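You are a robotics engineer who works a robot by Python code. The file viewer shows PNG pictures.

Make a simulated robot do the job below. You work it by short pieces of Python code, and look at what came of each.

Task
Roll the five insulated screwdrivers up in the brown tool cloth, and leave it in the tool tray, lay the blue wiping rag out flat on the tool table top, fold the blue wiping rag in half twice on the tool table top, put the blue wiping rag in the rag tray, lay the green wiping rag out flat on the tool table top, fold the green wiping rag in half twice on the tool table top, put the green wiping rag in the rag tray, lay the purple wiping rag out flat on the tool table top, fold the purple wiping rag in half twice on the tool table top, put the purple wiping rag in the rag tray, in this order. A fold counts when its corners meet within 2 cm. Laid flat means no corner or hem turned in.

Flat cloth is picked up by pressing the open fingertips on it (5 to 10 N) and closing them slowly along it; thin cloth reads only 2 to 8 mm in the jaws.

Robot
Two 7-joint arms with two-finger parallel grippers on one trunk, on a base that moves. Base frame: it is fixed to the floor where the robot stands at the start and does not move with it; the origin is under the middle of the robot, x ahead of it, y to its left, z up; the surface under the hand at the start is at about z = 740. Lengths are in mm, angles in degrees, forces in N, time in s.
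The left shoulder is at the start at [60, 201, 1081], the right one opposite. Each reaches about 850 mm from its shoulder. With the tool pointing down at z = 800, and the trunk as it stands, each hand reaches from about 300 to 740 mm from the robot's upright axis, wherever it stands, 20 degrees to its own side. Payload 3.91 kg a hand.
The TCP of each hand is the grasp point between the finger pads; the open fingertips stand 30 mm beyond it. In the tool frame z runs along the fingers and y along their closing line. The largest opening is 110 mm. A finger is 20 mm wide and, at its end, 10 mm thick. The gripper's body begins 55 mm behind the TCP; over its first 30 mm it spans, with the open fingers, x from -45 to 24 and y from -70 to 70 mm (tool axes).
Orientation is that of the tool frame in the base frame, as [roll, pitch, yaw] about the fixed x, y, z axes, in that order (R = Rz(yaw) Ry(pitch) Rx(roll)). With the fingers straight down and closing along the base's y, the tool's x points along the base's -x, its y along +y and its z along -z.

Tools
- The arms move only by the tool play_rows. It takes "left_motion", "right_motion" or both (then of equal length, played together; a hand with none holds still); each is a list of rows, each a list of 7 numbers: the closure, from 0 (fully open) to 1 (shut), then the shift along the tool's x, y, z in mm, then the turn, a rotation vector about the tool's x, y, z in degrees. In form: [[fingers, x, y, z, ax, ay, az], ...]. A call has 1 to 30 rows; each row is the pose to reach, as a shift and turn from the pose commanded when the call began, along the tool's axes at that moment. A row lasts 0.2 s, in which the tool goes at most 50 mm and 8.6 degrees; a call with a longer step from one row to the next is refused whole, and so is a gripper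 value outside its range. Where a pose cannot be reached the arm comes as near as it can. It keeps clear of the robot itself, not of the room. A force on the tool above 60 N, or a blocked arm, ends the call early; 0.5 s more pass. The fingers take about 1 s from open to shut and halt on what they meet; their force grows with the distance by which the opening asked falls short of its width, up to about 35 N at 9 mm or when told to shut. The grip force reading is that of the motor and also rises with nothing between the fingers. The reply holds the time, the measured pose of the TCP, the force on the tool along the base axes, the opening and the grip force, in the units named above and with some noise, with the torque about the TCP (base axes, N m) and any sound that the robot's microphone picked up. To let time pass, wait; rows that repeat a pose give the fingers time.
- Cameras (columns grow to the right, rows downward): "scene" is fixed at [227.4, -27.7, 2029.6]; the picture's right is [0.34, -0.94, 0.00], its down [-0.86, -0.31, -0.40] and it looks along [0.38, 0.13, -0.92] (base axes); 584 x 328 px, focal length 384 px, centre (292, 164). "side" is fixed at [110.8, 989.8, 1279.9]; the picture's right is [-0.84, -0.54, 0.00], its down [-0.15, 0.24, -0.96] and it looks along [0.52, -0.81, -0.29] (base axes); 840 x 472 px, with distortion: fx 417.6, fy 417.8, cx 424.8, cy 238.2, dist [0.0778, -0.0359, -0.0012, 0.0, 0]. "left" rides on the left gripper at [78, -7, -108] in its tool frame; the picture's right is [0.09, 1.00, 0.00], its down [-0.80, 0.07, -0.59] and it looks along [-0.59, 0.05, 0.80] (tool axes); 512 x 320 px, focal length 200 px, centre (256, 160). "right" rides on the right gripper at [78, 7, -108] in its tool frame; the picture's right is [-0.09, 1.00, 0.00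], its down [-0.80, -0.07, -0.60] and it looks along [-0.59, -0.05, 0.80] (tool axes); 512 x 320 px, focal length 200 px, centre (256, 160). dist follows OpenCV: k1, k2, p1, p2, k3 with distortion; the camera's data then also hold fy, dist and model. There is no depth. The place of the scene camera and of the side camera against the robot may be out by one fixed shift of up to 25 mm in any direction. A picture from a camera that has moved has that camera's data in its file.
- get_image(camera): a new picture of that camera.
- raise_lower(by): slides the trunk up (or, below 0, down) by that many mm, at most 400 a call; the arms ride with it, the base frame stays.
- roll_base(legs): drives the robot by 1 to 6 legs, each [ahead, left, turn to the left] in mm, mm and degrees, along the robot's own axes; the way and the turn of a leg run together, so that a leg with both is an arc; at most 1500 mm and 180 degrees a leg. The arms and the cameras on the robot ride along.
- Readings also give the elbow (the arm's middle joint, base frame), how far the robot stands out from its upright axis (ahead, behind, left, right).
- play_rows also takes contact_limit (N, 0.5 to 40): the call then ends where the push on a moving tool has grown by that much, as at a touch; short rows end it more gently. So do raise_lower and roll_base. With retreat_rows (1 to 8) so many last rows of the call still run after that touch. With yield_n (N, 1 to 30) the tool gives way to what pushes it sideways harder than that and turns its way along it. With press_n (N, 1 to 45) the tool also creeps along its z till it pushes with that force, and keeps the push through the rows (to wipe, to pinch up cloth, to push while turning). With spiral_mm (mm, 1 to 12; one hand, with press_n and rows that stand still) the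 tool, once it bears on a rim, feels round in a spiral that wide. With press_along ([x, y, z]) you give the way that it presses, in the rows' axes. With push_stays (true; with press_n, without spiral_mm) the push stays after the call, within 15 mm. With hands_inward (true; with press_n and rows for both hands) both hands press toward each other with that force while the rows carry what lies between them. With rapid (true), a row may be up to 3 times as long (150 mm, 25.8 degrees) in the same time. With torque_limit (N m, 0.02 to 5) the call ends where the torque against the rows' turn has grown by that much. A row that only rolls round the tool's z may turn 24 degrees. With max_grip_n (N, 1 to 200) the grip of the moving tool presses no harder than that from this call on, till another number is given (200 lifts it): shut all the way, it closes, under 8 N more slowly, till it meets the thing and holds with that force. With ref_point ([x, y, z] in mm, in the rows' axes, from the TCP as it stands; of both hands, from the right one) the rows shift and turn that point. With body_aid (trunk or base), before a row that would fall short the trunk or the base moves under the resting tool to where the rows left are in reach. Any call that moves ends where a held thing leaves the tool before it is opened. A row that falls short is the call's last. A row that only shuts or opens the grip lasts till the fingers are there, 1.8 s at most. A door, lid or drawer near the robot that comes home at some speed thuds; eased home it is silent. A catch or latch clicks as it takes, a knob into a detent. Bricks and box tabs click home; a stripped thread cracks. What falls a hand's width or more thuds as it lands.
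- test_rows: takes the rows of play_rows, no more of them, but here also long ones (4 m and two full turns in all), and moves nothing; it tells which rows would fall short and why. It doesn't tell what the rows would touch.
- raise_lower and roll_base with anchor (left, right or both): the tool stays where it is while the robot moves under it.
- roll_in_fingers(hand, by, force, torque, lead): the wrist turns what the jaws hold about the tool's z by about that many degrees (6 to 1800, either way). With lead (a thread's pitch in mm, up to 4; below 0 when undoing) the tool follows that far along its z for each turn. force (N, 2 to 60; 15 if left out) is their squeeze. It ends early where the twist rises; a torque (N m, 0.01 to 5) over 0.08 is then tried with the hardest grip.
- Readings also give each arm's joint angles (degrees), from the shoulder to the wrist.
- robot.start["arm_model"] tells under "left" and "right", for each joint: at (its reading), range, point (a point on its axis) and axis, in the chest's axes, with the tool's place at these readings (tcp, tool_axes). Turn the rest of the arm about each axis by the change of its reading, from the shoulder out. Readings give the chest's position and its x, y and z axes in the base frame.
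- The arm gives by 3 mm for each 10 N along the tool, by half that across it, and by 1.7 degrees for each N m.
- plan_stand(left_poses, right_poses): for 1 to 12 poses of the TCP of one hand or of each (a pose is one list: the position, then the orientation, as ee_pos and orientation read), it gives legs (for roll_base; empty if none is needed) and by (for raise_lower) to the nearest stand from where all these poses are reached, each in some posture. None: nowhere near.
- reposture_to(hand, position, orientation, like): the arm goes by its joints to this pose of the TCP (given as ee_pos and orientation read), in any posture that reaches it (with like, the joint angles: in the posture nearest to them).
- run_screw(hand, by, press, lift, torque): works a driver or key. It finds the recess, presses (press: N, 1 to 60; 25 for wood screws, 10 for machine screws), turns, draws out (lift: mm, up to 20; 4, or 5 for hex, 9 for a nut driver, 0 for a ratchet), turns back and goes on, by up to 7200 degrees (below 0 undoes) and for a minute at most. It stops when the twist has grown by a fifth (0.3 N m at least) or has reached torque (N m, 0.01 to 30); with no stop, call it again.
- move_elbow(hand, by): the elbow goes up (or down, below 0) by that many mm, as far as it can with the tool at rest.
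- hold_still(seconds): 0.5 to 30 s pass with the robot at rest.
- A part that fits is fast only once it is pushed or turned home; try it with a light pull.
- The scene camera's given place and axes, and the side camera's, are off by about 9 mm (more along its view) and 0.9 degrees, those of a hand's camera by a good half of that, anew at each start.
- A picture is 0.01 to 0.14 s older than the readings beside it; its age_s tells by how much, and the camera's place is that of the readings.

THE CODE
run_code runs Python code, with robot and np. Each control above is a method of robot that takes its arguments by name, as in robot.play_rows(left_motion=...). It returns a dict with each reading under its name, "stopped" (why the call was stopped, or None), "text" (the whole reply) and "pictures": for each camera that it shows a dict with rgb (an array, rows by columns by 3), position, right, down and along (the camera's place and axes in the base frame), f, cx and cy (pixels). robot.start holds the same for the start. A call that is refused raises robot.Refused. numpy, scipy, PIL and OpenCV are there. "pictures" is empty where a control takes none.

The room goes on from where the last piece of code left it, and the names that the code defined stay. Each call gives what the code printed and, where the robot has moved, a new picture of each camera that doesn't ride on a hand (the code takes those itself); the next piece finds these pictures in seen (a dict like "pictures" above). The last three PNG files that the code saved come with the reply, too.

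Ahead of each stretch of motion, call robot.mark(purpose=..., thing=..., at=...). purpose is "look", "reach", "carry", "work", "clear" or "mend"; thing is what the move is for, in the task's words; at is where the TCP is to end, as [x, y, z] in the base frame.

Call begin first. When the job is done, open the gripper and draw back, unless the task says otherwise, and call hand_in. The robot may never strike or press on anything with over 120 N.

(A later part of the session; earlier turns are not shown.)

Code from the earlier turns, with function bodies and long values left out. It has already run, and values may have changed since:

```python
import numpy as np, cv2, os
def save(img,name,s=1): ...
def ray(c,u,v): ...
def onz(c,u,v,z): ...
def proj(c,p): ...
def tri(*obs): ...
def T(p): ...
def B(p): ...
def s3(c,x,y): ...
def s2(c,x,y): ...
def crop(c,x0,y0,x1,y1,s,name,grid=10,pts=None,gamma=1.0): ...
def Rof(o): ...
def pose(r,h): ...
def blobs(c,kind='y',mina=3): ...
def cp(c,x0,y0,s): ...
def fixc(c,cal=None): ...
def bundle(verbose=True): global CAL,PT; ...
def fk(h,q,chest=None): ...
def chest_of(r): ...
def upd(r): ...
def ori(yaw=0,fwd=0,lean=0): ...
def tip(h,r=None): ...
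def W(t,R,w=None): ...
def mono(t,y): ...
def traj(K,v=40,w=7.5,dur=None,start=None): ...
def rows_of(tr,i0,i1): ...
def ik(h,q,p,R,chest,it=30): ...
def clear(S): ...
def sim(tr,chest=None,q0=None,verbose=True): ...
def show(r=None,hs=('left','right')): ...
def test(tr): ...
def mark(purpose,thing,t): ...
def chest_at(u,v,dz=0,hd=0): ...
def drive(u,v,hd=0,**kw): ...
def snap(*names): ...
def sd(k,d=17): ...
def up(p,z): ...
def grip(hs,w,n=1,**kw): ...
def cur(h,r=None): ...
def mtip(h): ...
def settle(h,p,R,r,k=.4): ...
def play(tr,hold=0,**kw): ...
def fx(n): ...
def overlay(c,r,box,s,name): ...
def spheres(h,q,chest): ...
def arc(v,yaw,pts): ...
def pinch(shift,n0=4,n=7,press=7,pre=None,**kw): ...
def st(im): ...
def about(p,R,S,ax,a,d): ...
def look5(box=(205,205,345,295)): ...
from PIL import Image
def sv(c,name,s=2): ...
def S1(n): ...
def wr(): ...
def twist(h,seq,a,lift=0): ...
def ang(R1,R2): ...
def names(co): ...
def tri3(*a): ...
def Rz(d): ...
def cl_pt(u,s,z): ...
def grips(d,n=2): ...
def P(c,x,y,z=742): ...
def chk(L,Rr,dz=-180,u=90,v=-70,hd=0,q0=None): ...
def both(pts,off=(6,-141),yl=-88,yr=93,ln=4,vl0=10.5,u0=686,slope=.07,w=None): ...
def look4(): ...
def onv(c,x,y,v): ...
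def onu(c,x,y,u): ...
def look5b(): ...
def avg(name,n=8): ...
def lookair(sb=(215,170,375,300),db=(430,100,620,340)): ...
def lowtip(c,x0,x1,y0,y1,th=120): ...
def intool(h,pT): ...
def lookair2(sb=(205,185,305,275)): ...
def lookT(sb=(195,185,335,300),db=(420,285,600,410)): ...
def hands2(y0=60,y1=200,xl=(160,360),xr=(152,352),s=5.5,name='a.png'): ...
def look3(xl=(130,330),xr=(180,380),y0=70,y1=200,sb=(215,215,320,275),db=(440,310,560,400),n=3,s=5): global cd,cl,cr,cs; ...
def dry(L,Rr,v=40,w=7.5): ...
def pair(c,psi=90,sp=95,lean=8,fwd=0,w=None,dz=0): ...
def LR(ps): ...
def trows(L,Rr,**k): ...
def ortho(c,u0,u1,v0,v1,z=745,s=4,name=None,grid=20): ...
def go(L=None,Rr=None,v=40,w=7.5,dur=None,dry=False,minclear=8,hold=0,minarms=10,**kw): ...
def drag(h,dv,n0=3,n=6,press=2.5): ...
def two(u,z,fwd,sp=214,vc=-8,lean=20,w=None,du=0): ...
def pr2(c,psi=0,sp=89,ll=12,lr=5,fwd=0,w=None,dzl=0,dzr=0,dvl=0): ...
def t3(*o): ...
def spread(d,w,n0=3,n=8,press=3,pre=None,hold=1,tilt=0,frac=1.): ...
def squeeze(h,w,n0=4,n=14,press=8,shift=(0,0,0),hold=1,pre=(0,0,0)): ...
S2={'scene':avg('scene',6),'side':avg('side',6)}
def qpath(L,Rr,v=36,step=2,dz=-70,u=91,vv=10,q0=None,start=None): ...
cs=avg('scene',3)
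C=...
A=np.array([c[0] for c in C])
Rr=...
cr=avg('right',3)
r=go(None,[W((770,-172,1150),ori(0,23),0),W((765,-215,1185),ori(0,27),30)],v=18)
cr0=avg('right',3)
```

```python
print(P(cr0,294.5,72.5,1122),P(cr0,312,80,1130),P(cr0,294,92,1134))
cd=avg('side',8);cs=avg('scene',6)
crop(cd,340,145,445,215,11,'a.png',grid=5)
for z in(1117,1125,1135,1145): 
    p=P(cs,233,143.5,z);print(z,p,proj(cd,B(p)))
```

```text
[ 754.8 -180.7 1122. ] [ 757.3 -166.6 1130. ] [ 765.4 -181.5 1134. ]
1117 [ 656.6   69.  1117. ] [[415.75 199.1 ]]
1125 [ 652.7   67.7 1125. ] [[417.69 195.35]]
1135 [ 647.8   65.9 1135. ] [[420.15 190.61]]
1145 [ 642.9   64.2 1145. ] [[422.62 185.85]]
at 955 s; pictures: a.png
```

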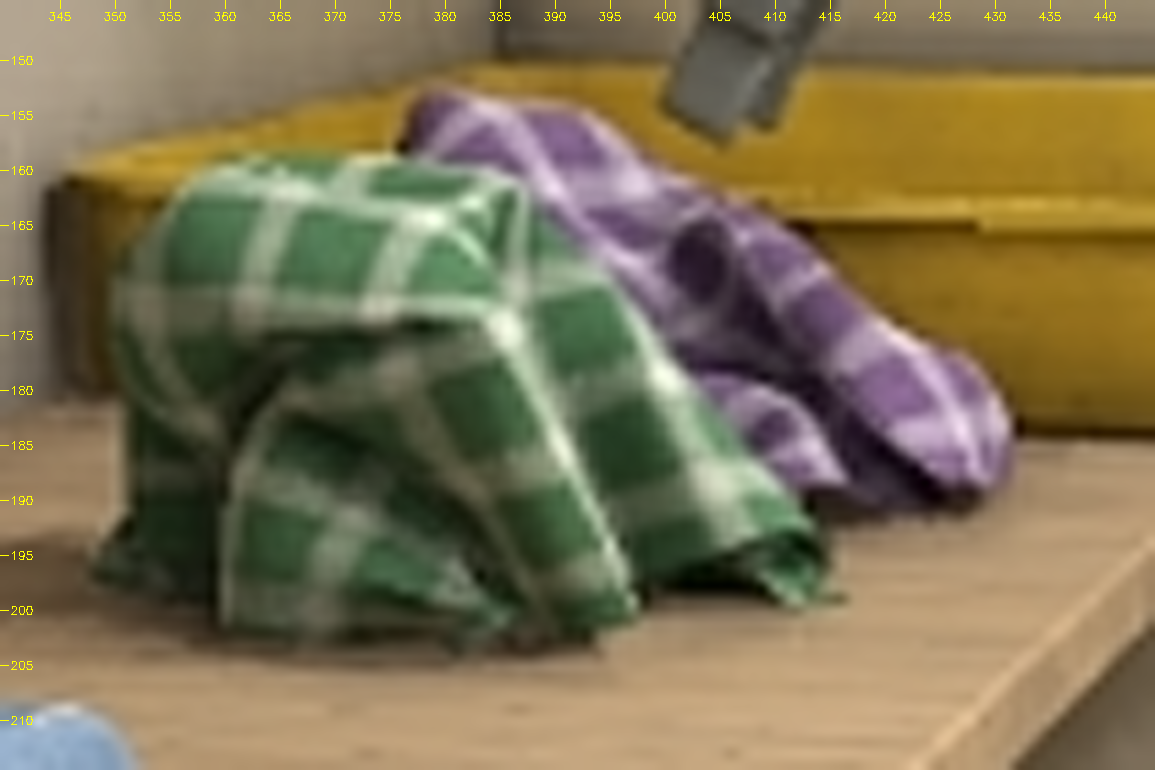

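```python
L=[W((490,230,950),ori(-35,8,-2),56),W((515,140,1080),ori(-15,10,0),56),W((535,95,1180),ori(-4,18,0),50),W((600,76,1205),ori(0,32,0),46)]
Rr=[W((700,-225,1222),ori(5,27),40),W((600,-240,1228),ori(25,22),40),W((545,-250,1180),ori(45,14,3),40),W((525,-255,1110),ori(65,8,10),40)]
qpath(L,Rr,step=2);dry(L,Rr,v=36)
```

```text
l 0 [450. 330. 919.] e0 [ 42   1  24 120 -16  46 -60] (117, 'body-shelf')
l 2 [468. 287. 930.] e0 [ 35   3  29 119 -22  49 -38] (98, 'body-shelf')
l 4 [492. 225. 953.] e0 [ 24   9  35 114 -29  57 -10] (70, 'body-shelf')
l 6 [ 503.  183. 1002.] e0 [ 16  10  38 107 -30  66   6] (61, 'body-shelf')
l 8 [ 513.  146. 1068.] e0 [  8  13  40  96 -31  79  21] (81, 'body-shelf')
l 10 [ 524.  113. 1139.] e0 [ -1  15  42  83 -34  88  32] (133, 'body-shelf')
l 12 [ 542.   91. 1185.] e0 [ -8  18  42  75 -40  92  40] (170, 'body-shelf')
l 14 [ 589.   78. 1202.] e0 [-11  21  41  72 -48  86  44] (168, 'body-shelf')
l 15 [ 600.   76. 1205.] e0 [-12  22  40  72 -50  84  45] (167, 'body-shelf')
r 0 [ 765. -215. 1184.] e0 [-21  46 -41  23  12  89  -5] (79, 'cam-ytray')
r 2 [ 739. -219. 1203.] e0 [-25  41 -42  30   9  88  -7] (99, 'cam-ytray')
r 4 [ 696. -226. 1223.] e0 [-33  32 -44  41   5  86 -11] (120, 'body-ytray')
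r 6 [ 652. -232. 1227.] e0 [-39  25 -45  50  -1  85 -16] (123, 'body-ytray')
r 8 [ 607. -239. 1228.] e0 [-45  18 -45  57  -7  87 -24] (131, 'body-ytray')
r 10 [ 568. -245. 1210.] e0 [-48  12 -44  65 -11  89 -34] (127, 'body-ytray')
r 12 [ 541. -251. 1171.] e0 [-47   8 -43  74 -11  88 -47] (92, 'body-ytray')
r 14 [ 527. -254. 1121.] e0 [-42   7 -43  82  -6  84 -65] (47, 'body-ytray')
r 15 [ 525. -255. 1110.] e0 [-41   7 -43  83  -5  83 -69] (38, 'body-ytray')
 sim left rows 15 clear (61, 'body-shelf', 6) ikerr 0.2 q [-12.  22.  40.  71. -50.  84.  45.] elbow [ 272.  295. 1314.]
 sim right rows 15 clear (38, 'body-ytray', 15) ikerr 0.3 q [-41.   6. -44.  84.  -5.  83. -68.] elbow [ 181. -284. 1334.]
 arms (196, 'body/body', 11)
at 955 s; pictures: none, as the robot has not moved
```

```python
Rr=[W((725,-220,1208),ori(2,27),40),W((680,-215,1225),ori(10,25),40),W((630,-200,1228),ori(20,21),40),W((590,-185,1222),ori(28,17),40)]
mark('reach','green wiping rag',(584,76,1230))
r=go(L,Rr,v=36);show(r)
cl=avg('left',4);cr=avg('right',4)
crop(cl,150,40,370,200,5.2,'a.png');Image.fromarray(cv2.resize(cr['rgb'],None,fx=2.2,fy=2.2,interpolation=cv2.INTER_CUBIC)).save('b.png')
cs=avg('scene',4);crop(cs,305,55,405,135,11,'c.png',grid=5)
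```

```text
left tip [ 599.56   74.04 1204.73] w 45.9 g 0.1 F [-0.6   0.11 -0.6 ] q [-13.  22.  40.  72. -50.  84.  45.] elb [ 271.  294. 1315.]
right tip [ 591.09 -185.35 1221.99] w 40.2 g 0.0 F [ 0.13  0.06 -0.2 ] q [-49.  21. -44.  57.  -8.  93. -23.] elb [ 230. -213. 1340.]
t 959.2 stopped None chest [  91.65    9.11 1011.4 ]
at 959 s; pictures: scene, side, a.png, b.png, c.png
```

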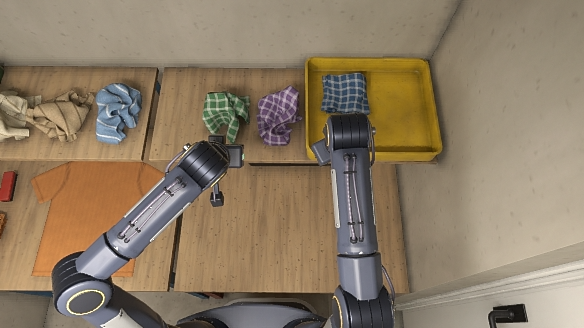

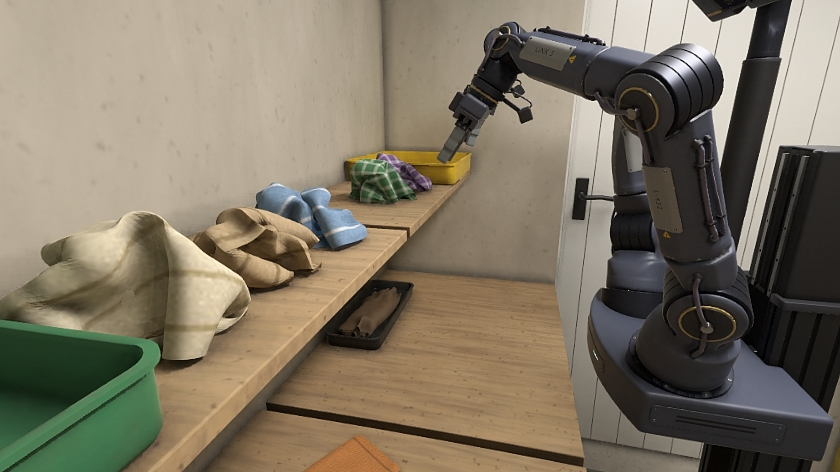

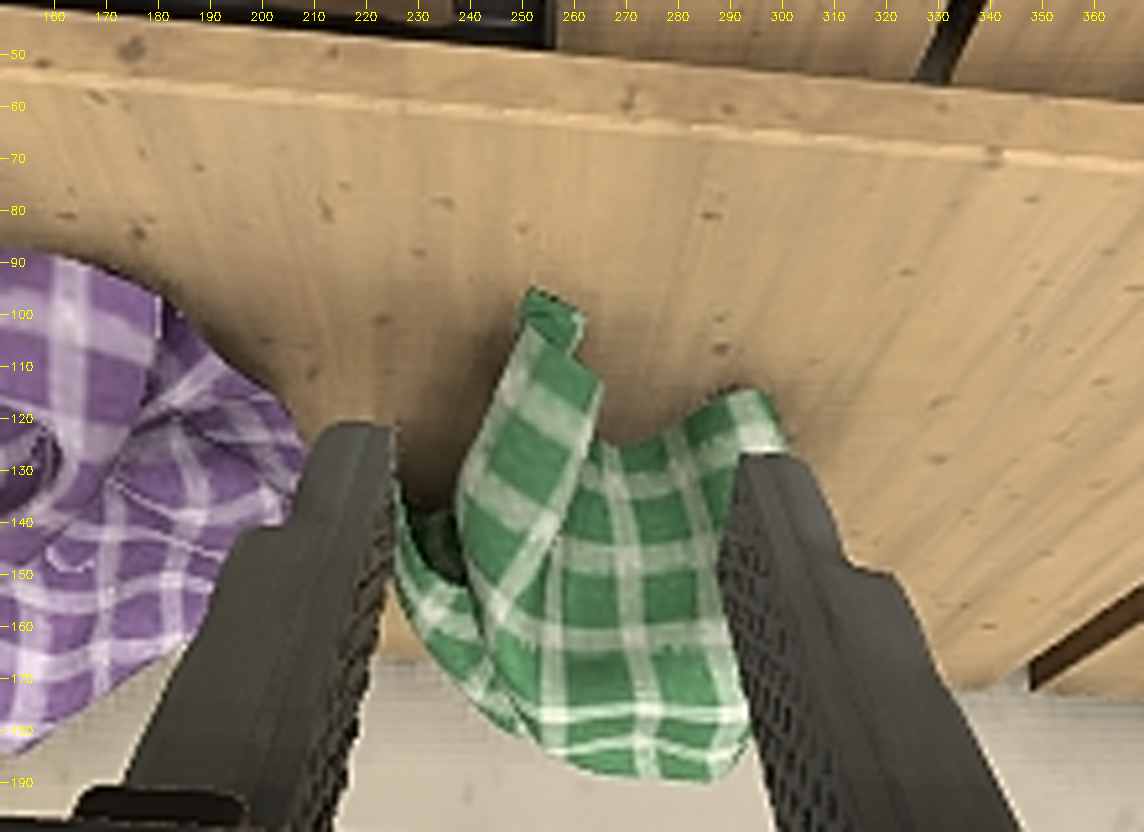

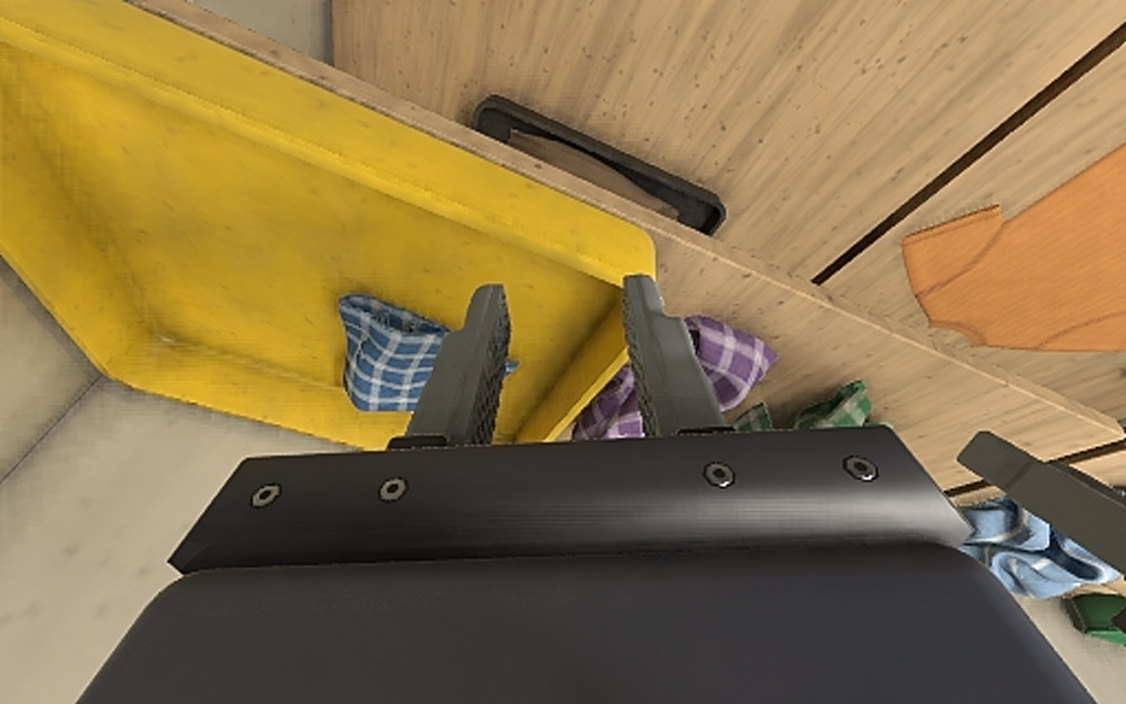

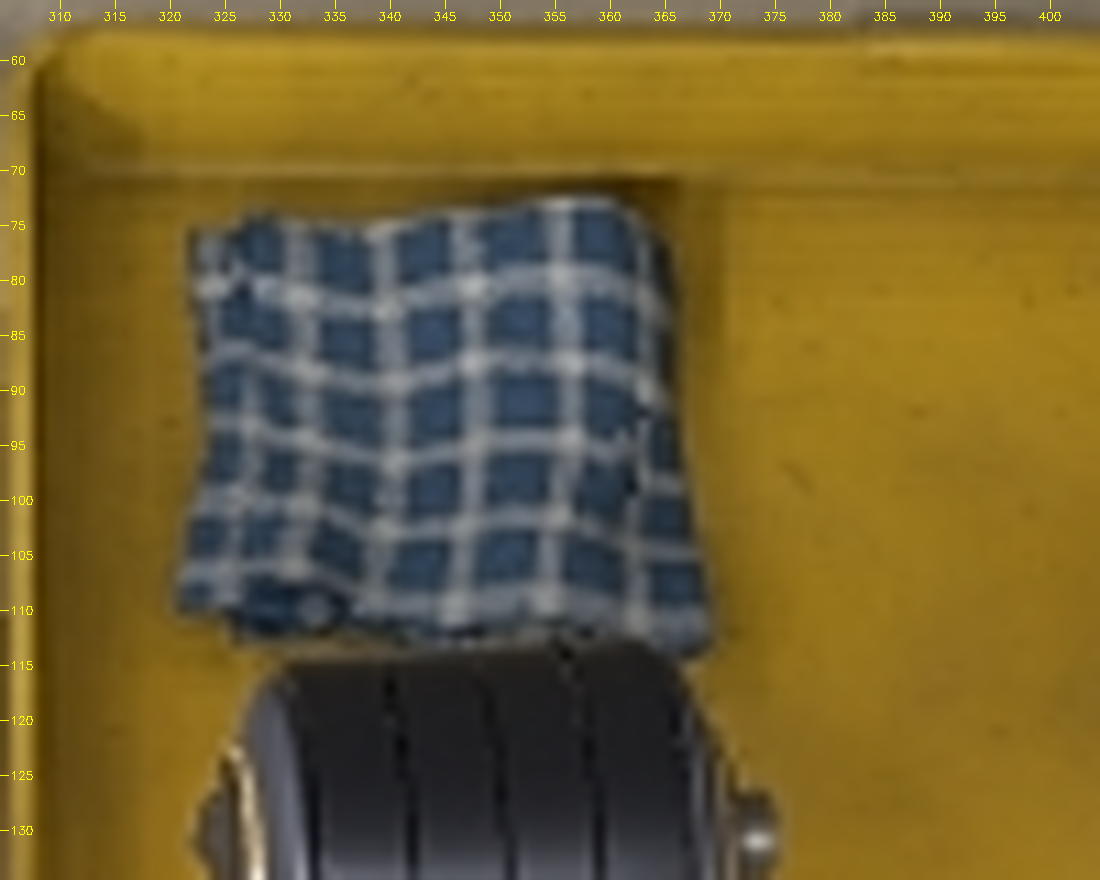

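```python
cd=avg('side',6)
crop(cl,230,85,280,145,18,'a.png',grid=5);crop(cd,385,170,425,205,26,'b.png',grid=5);crop(cr,350,160,410,200,18,'c.png',grid=5)
print(t3((cl,252,95),(cd,416.5,199)),t3((cl,252,95),(S2['scene'],233,143.5)))
print(t3((cl,262,100),(cd,412,199.5)))
print(t3((cl,253,103),(cd,413,193)))
print(t3((cl,261,120),(cd,404.5,188.5)),t3((cl,261,120),(S2['scene'],228,134.5)))
print(t3((cl,254,139),(cd,400,178.5)),t3((cl,254,139),(S2['scene'],229.5,125)))
```

```text
(array([ 655.6,   70.2, 1118.7]), [1.5, 1.5]) (array([ 655.2,   69.3, 1120.6]), [0.9, 0.9])
(array([ 662.1,   82.4, 1119.6]), [1.4, 1.4])
(array([ 661. ,   71.9, 1129.3]), [1.4, 1.4])
(array([ 676.7,   83.1, 1140.4]), [0.8, 0.8]) (array([ 670.2,   81.1, 1143.3]), [1.6, 1.6])
(array([ 688.5,   76.2, 1160.1]), [0.3, 0.3]) (array([ 690. ,   75.5, 1158.8]), [0.8, 0.8])
at 959 s; pictures: a.png, b.png, c.png
```

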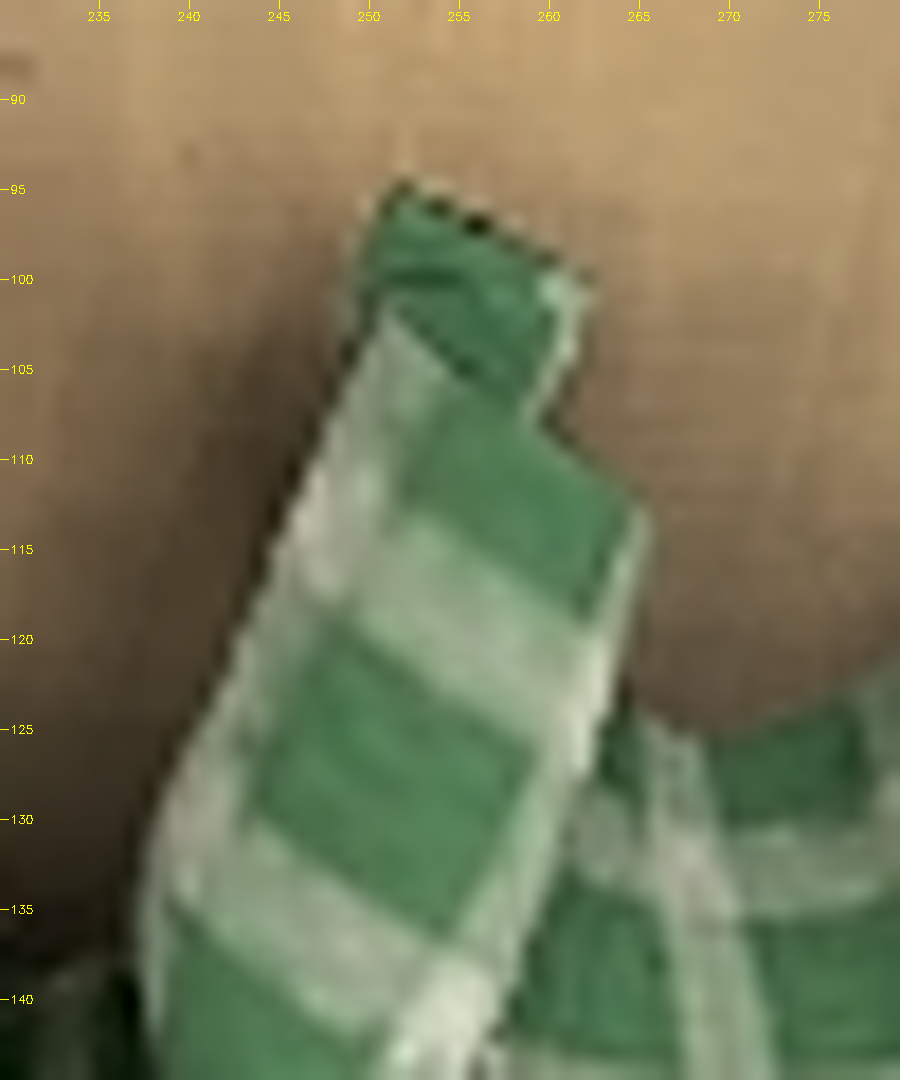

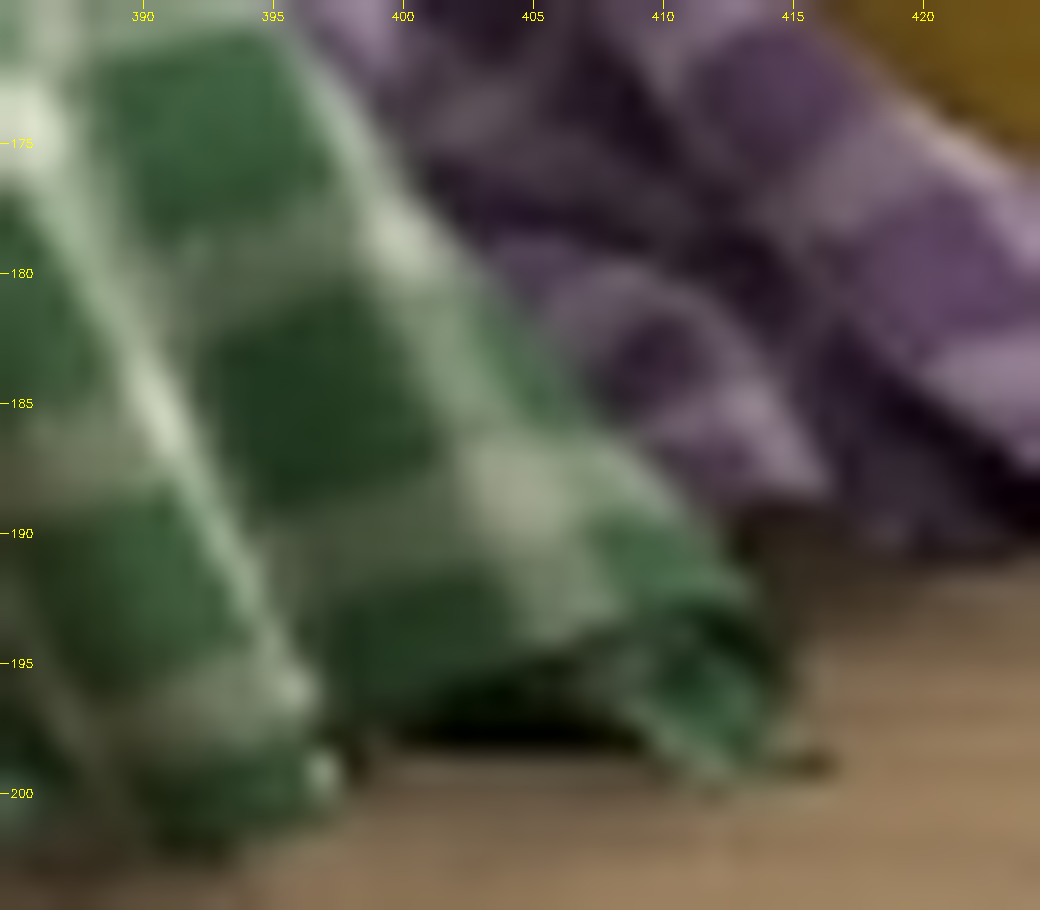

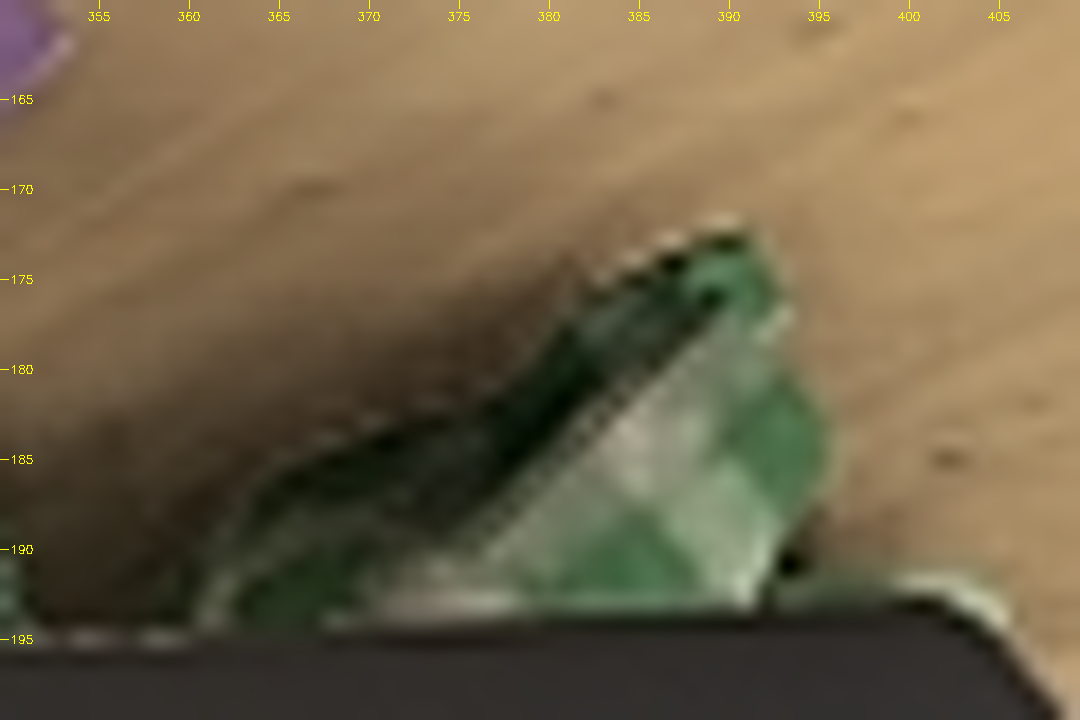

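```python
L=[W((640,72,1185),ori(0,34),46),W((670,70,1162),ori(0,35),46),W((691,70,1133),ori(0,35),46)]
Rr=[W((560,-165,1215),ori(36,14,4),40),W((530,-140,1185),ori(45,10,10),40),W((510,-125,1140),ori(55,6,18),40)]
dry(L,Rr,v=[24,20,14])
q=qpath(L,Rr,step=3)
L2=[W((690,70,1220),ori(0,36)),W((665,66,1310),ori(0,44)),W((570,55,1335),ori(-10,46)),W((480,25,1290),ori(-45,28,-10)),W((445,10,1215),ori(-80,4,-18))]
Rr2=[W((495,-120,1085),ori(66,2,30),40),W((475,-118,1010),ori(80,-5,50),40),W((455,-120,940),ori(90,-10,70),40),W((445,-122,900),ori(90,-10,80),40),W((445,-122,890),ori(90,-10,80),40)]
qpath(L2,Rr2,step=2,q0=q,start={'left':L[-1][:2],'right':Rr[-1][:2]});
```

```text
sim left rows 9 clear (82, 'body-shelf', 9) ikerr 0.3 q [-10.  33.  36.  70. -57.  71.  45.] elbow [ 329.  281. 1288.]
 sim right rows 9 clear (62, 'body-ytray', 9) ikerr 0.1 q [-52.   9. -38.  83.   2.  85. -43.] elbow [ 184. -269. 1338.]
 arms (98, 'body/body', 1)
l 0 [ 600.   75. 1205.] e0 [-12  22  40  71 -50  84  45] (166, 'body-shelf')
l 3 [ 661.   70. 1170.] e0 [-11  28  37  70 -55  76  45] (120, 'body-shelf')
l 6 [ 691.   70. 1133.] e0 [ -9  32  36  70 -57  71  46] (82, 'body-shelf')
r 0 [ 590. -185. 1222.] e0 [-49  21 -44  57  -7  93 -23] (132, 'body-ytray')
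r 3 [ 539. -147. 1197.] e0 [-54  14 -40  69  -5  93 -30] (113, 'body-ytray')
r 6 [ 510. -125. 1140.] e0 [-51   9 -38  83   2  85 -43] (62, 'body-ytray')
l 0 [ 691.   70. 1133.] e0 [ -9  32  36  70 -57  71  46] (82, 'body-shelf')
l 2 [ 691.   70. 1185.] e0 [-13  33  36  60 -57  79  41] (131, 'cam-shelf')
l 4 [ 687.   69. 1252.] e0 [-19  34  36  47 -59  87  35] (191, 'cam-shelf')
l 6 [ 667.   66. 1308.] e0 [-24  32  36  44 -62  88  34] (231, 'body-ytray')
l 8 [ 607.   60. 1330.] e0 [-26  24  38  52 -62  91  34] (250, 'upper-table')
l 10 [ 552.   50. 1333.] e0 [-26  19  40  59 -58  93  31] (250, 'upper-table')
l 12 [ 513.   38. 1317.] e0 [-24  16  44  62 -50  95  20] (250, 'upper-table')
l 14 [ 485.   27. 1296.] e0 [-21  16  47  64 -42  97   8] (250, 'upper-table')
l 16 [ 469.   20. 1272.] e0 [-15  15  49  66 -33  97  -3] (250, 'upper-table')
l 18 [ 455.   14. 1241.] e0 [ -9  16  52  70 -24  96 -16] (238, 'body-shelf')
l 20 [ 446.   10. 1219.] e0 [ -6  18  53  72 -20  96 -25] (213, 'body-shelf')
l 21 [ 445.   10. 1215.] e0 [ -5  18  54  72 -19  96 -26] (209, 'body-shelf')
r 0 [ 510. -125. 1140.] e0 [-51   9 -38  83   2  85 -43] (62, 'body-ytray')
r 2 [ 502. -122. 1109.] e0 [-47   7 -38  90   9  79 -55] (40, 'body-ytray')
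r 4 [ 489. -119. 1063.] e0 [-39   8 -40 100  22  74 -76] (37, 'body-ytray')
r 6 [ 476. -118. 1013.] e0 [ -27   14  -40  107   38   76 -104] (47, 'body-shelf')
r 8 [ 461. -119.  962.] e0 [ -12   25  -38  114   52   82 -132] (91, 'wrist-shelf')
r 10 [ 453. -120.  931.] e0 [  -3   34  -35  115   57   88 -146] (84, 'wrist-wallR')
r 12 [ 448. -121.  913.] e0 [   2   39  -33  115   59   90 -153] (77, 'wrist-wallR')
r 14 [ 445. -122.  902.] e0 [   5   42  -32  115   60   92 -156] (75, 'wrist-wallR')
r 16 [ 445. -122.  896.] e0 [   5   43  -32  115   60   91 -157] (75, 'wrist-wallR')
r 18 [ 445. -122.  892.] e0 [   5   44  -32  115   61   91 -158] (74, 'cam-table')
r 20 [ 445. -122.  890.] e0 [   6   45  -32  115   61   91 -158] (72, 'cam-table')
r 21 [ 445. -122.  890.] e0 [   6   45  -32  115   61   91 -158] (72, 'cam-table')
at 959 s; pictures: none, as the robot has not moved
```

```python
mark('reach','green wiping rag',(674,70,1158))
r=go(L,Rr,v=[24,20,14]);show(r)
cl=avg('left',3);cd=avg('side',3);crop(cl,170,60,350,200,6,'a.png');crop(cd,340,135,445,215,11,'b.png',grid=5)
```

```text
left tip [ 690.32   69.34 1131.3 ] w 45.9 g 0.1 F [0.35 0.09 0.6 ] q [ -9.  33.  36.  71. -58.  71.  46.] elb [ 328.  283. 1287.]
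right tip [ 509.26 -127.95 1140.42] w 40.2 g 0.0 F [ 0.83  0.55 -0.9 ] q [-50.   8. -37.  84.   2.  85. -43.] elb [ 181. -268. 1339.]
t 961.6 stopped None chest [  91.65    9.11 1011.4 ]
at 962 s; pictures: scene, side, a.png, b.png
```

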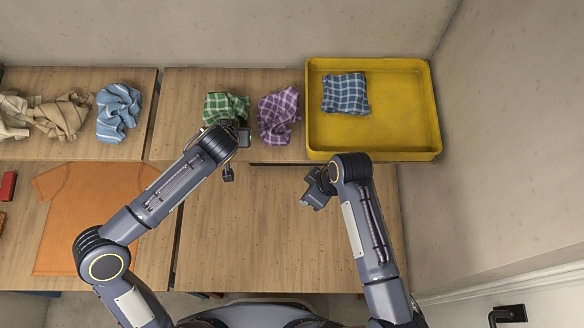

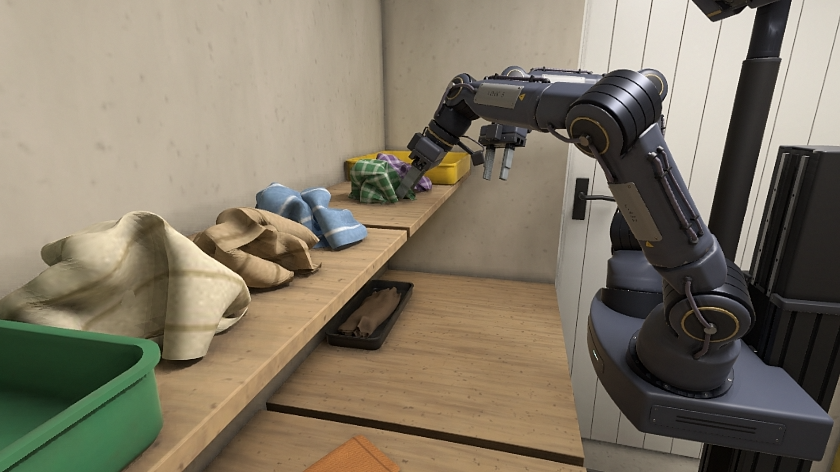

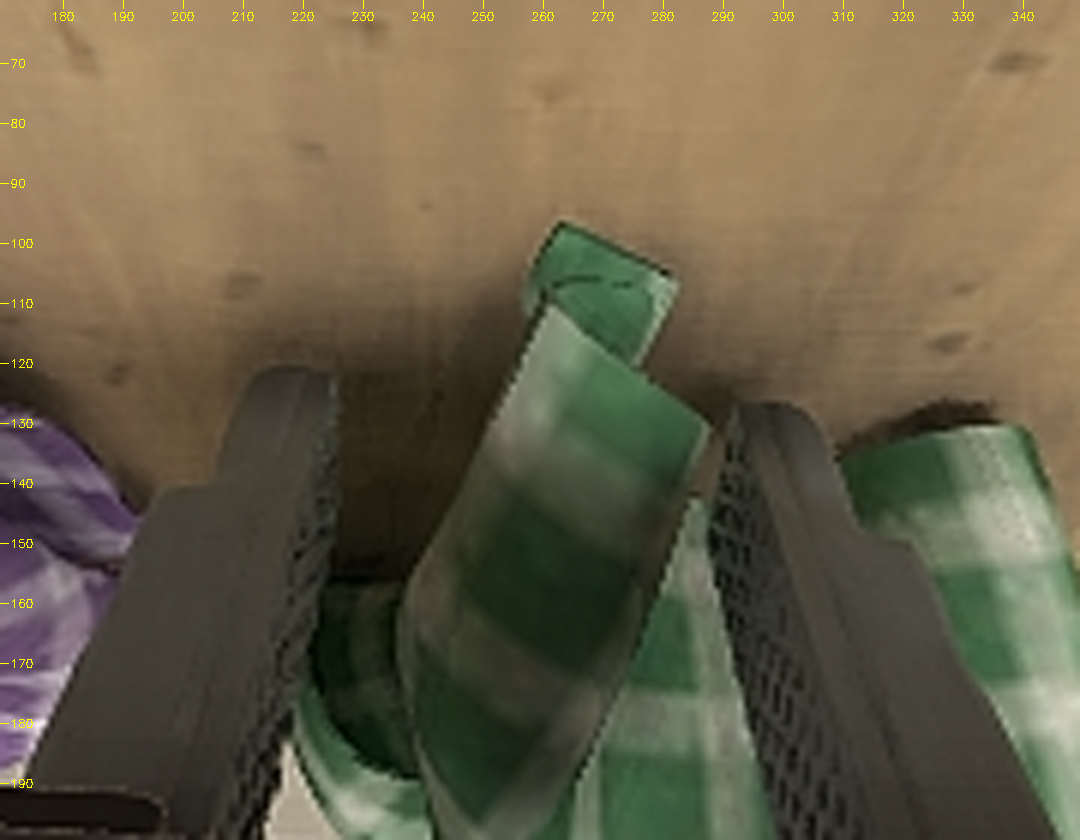

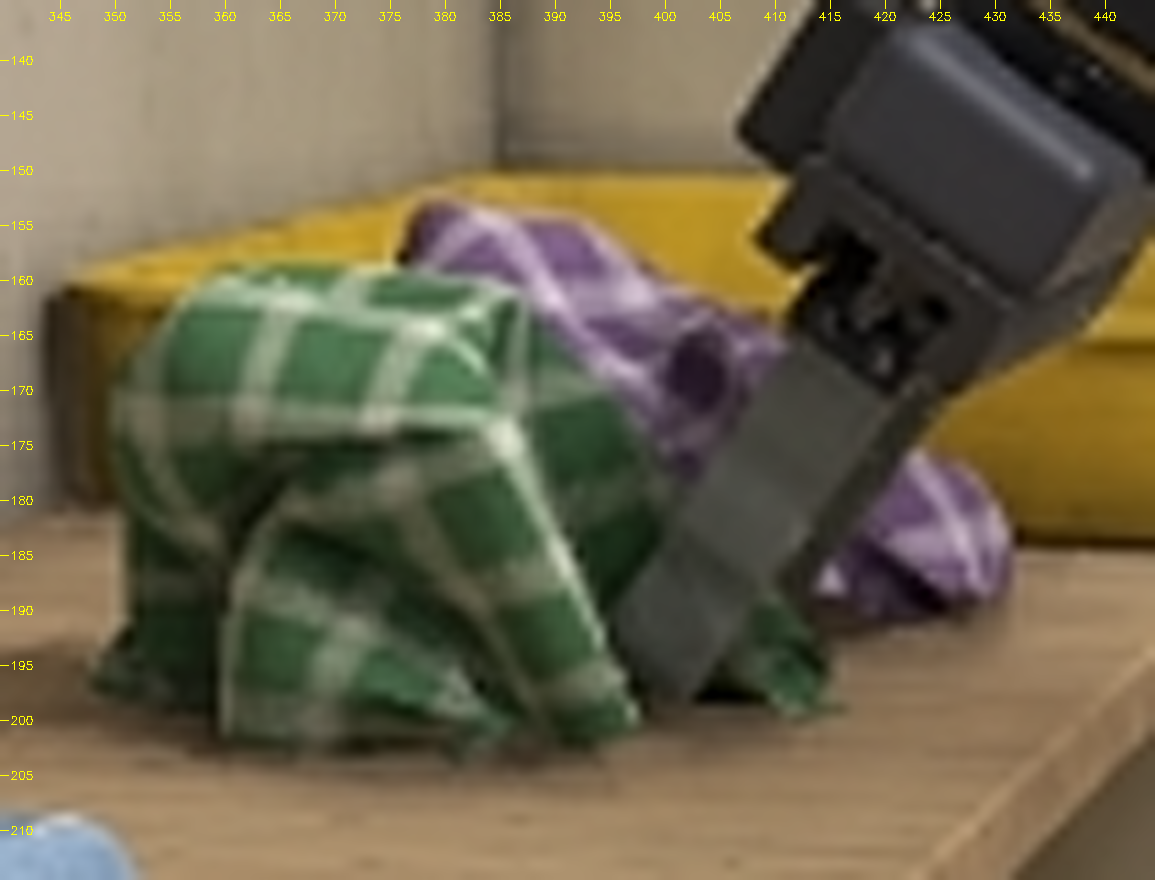

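```python
r=grips({'left':1.2},n=4);show(r)
L2=[W((690,70,1220),ori(0,36)),W((665,66,1305),ori(0,43)),W((570,55,1325),ori(-10,44)),W((480,25,1285),ori(-45,26,-10)),W((445,10,1215),ori(-80,4,-18))]
dry(L2,Rr2,v=[26,30,30,28,20])
```

```text
left tip [ 690.05   69.   1131.57] w 2.7 g 34.5 F [ 1.55 -0.13  1.  ] q [ -9.  33.  36.  71. -58.  71.  46.] elb [ 328.  283. 1287.]
right tip [ 509.26 -127.95 1140.42] w 40.2 g 0.1 F [ 0.34 -0.23  0.9 ] q [-50.   8. -37.  84.   2.  85. -43.] elb [ 181. -268. 1339.]
t 963.4 stopped None chest [  91.62    9.02 1011.4 ]
 sim left rows 22 clear (82, 'body-shelf', 0) ikerr 0.2 q [ -4.  19.  56.  72. -20.  97. -25.] elbow [ 259.  312. 1314.]
 sim right rows 22 clear (34, 'body-ytray', 4) ikerr 0.3 q [   6.   44.  -32.  115.   61.   91. -158.] elbow [ 387. -297. 1230.]
 arms (148, 'wrist/body', 0)
at 963 s; pictures: scene, side
```

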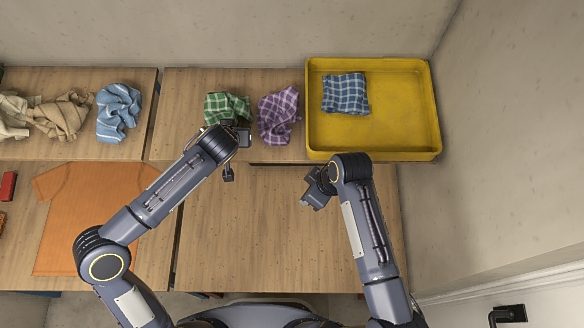

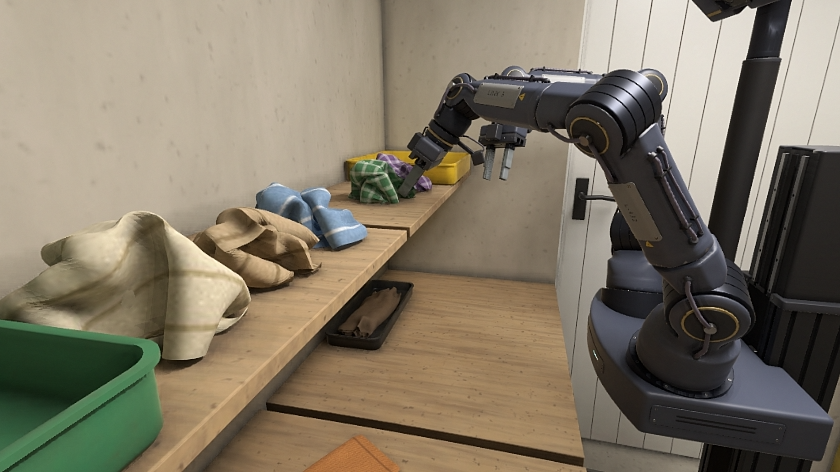

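```python
mark('carry','green wiping rag',(443,19,1243))
r=go(L2,Rr2,v=[26,30,30,28,20]);show(r)
r=upd(robot.hold_still(seconds=1.5))
lookair()
```

```text
left tip [ 444.5    12.13 1213.85] w 2.7 g 35.3 F [ 0.27 -0.73 -0.3 ] q [ -4.  18.  55.  72. -19.  96. -26.] elb [ 253.  315. 1312.]
right tip [ 443.91 -122.74  889.04] w 40.2 g 0.0 F [0.22 0.03 0.  ] q [   6.   44.  -32.  115.   60.   91. -158.] elb [ 388. -296. 1226.]
t 968.3 stopped None chest [  91.71    8.98 1011.6 ]
at 972 s; pictures: scene, side, a.png, b.png, c.png
```

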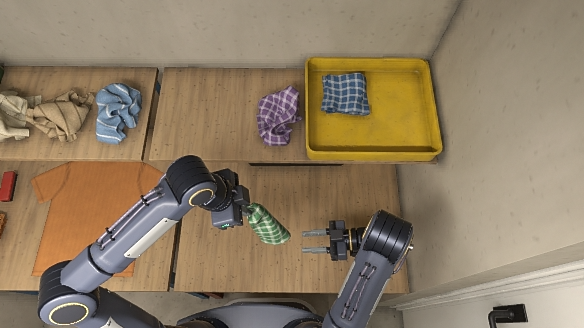

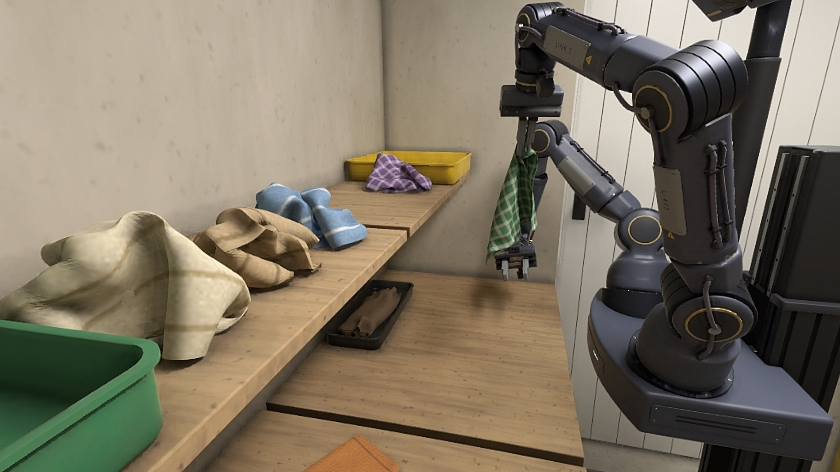

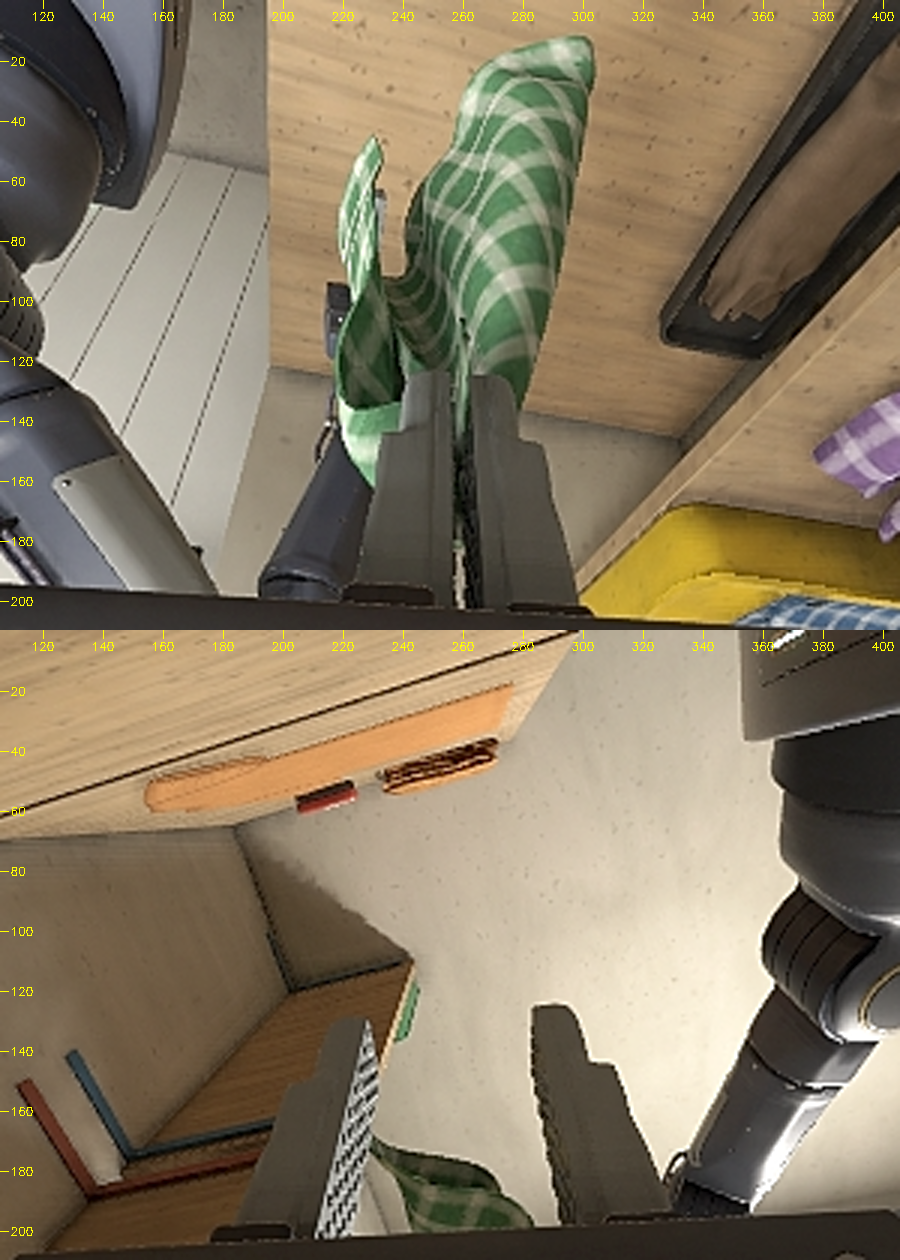

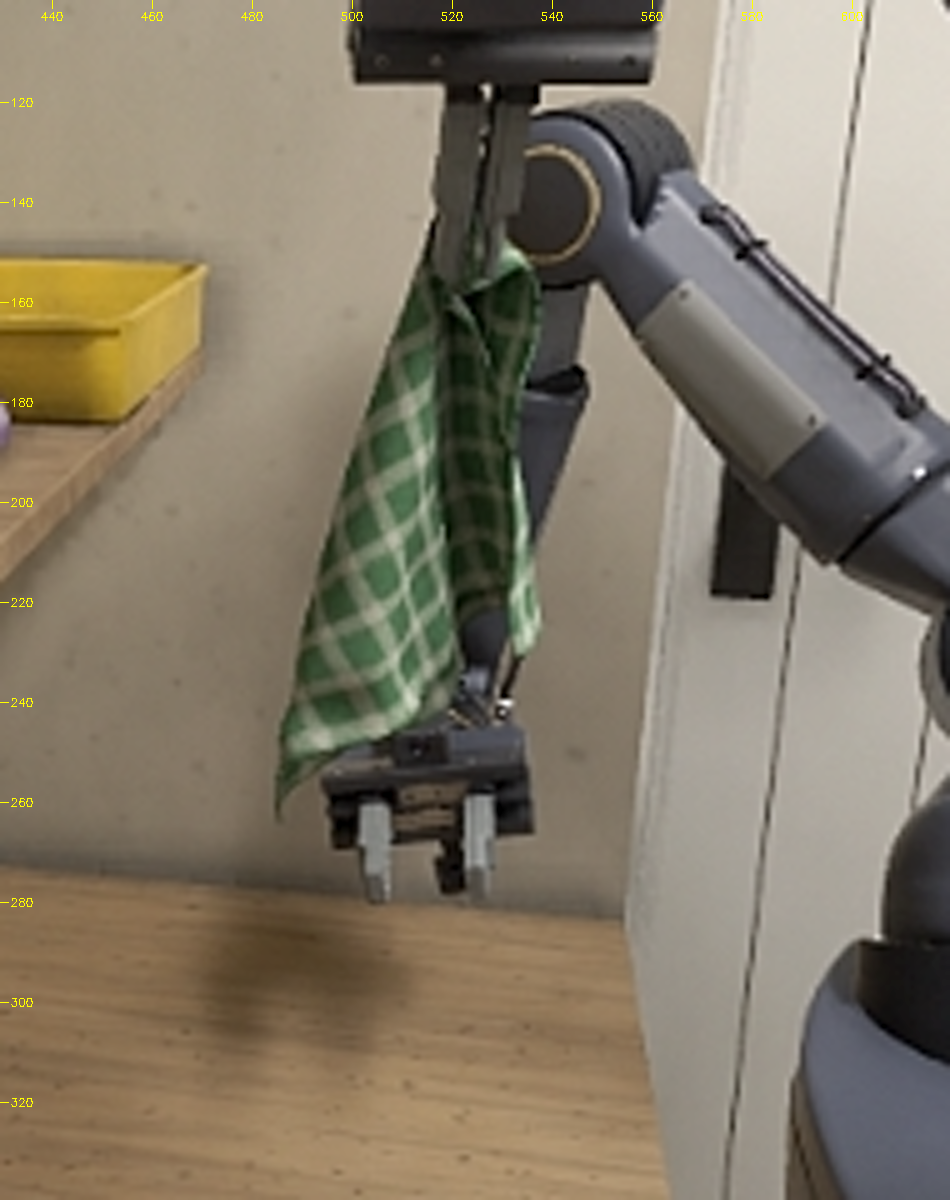

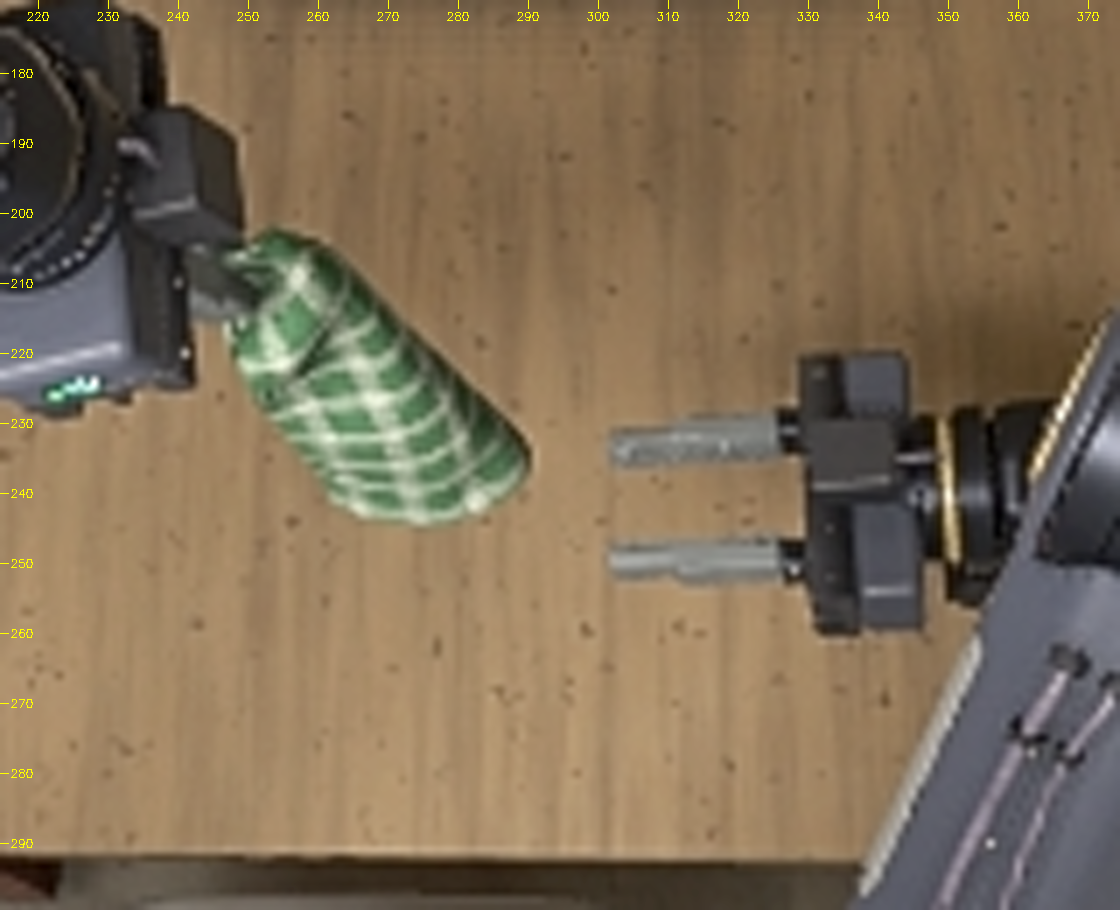

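```python
cl,cr,cs,cd=snap('left','right','scene','side')
crop(cr,200,140,320,215,9,'a.png',grid=5,gamma=.8);crop(cd,475,205,545,275,14,'b.png',grid=5,gamma=.85);crop(cl,200,0,320,130,8,'c.png',grid=10)
print(t3((cr,229,170),(cd,485.5,263)))
```

```text
(array([507.9,  -7.8, 963.8]), [4.2, 4.2])
at 972 s; pictures: a.png, b.png, c.png
```

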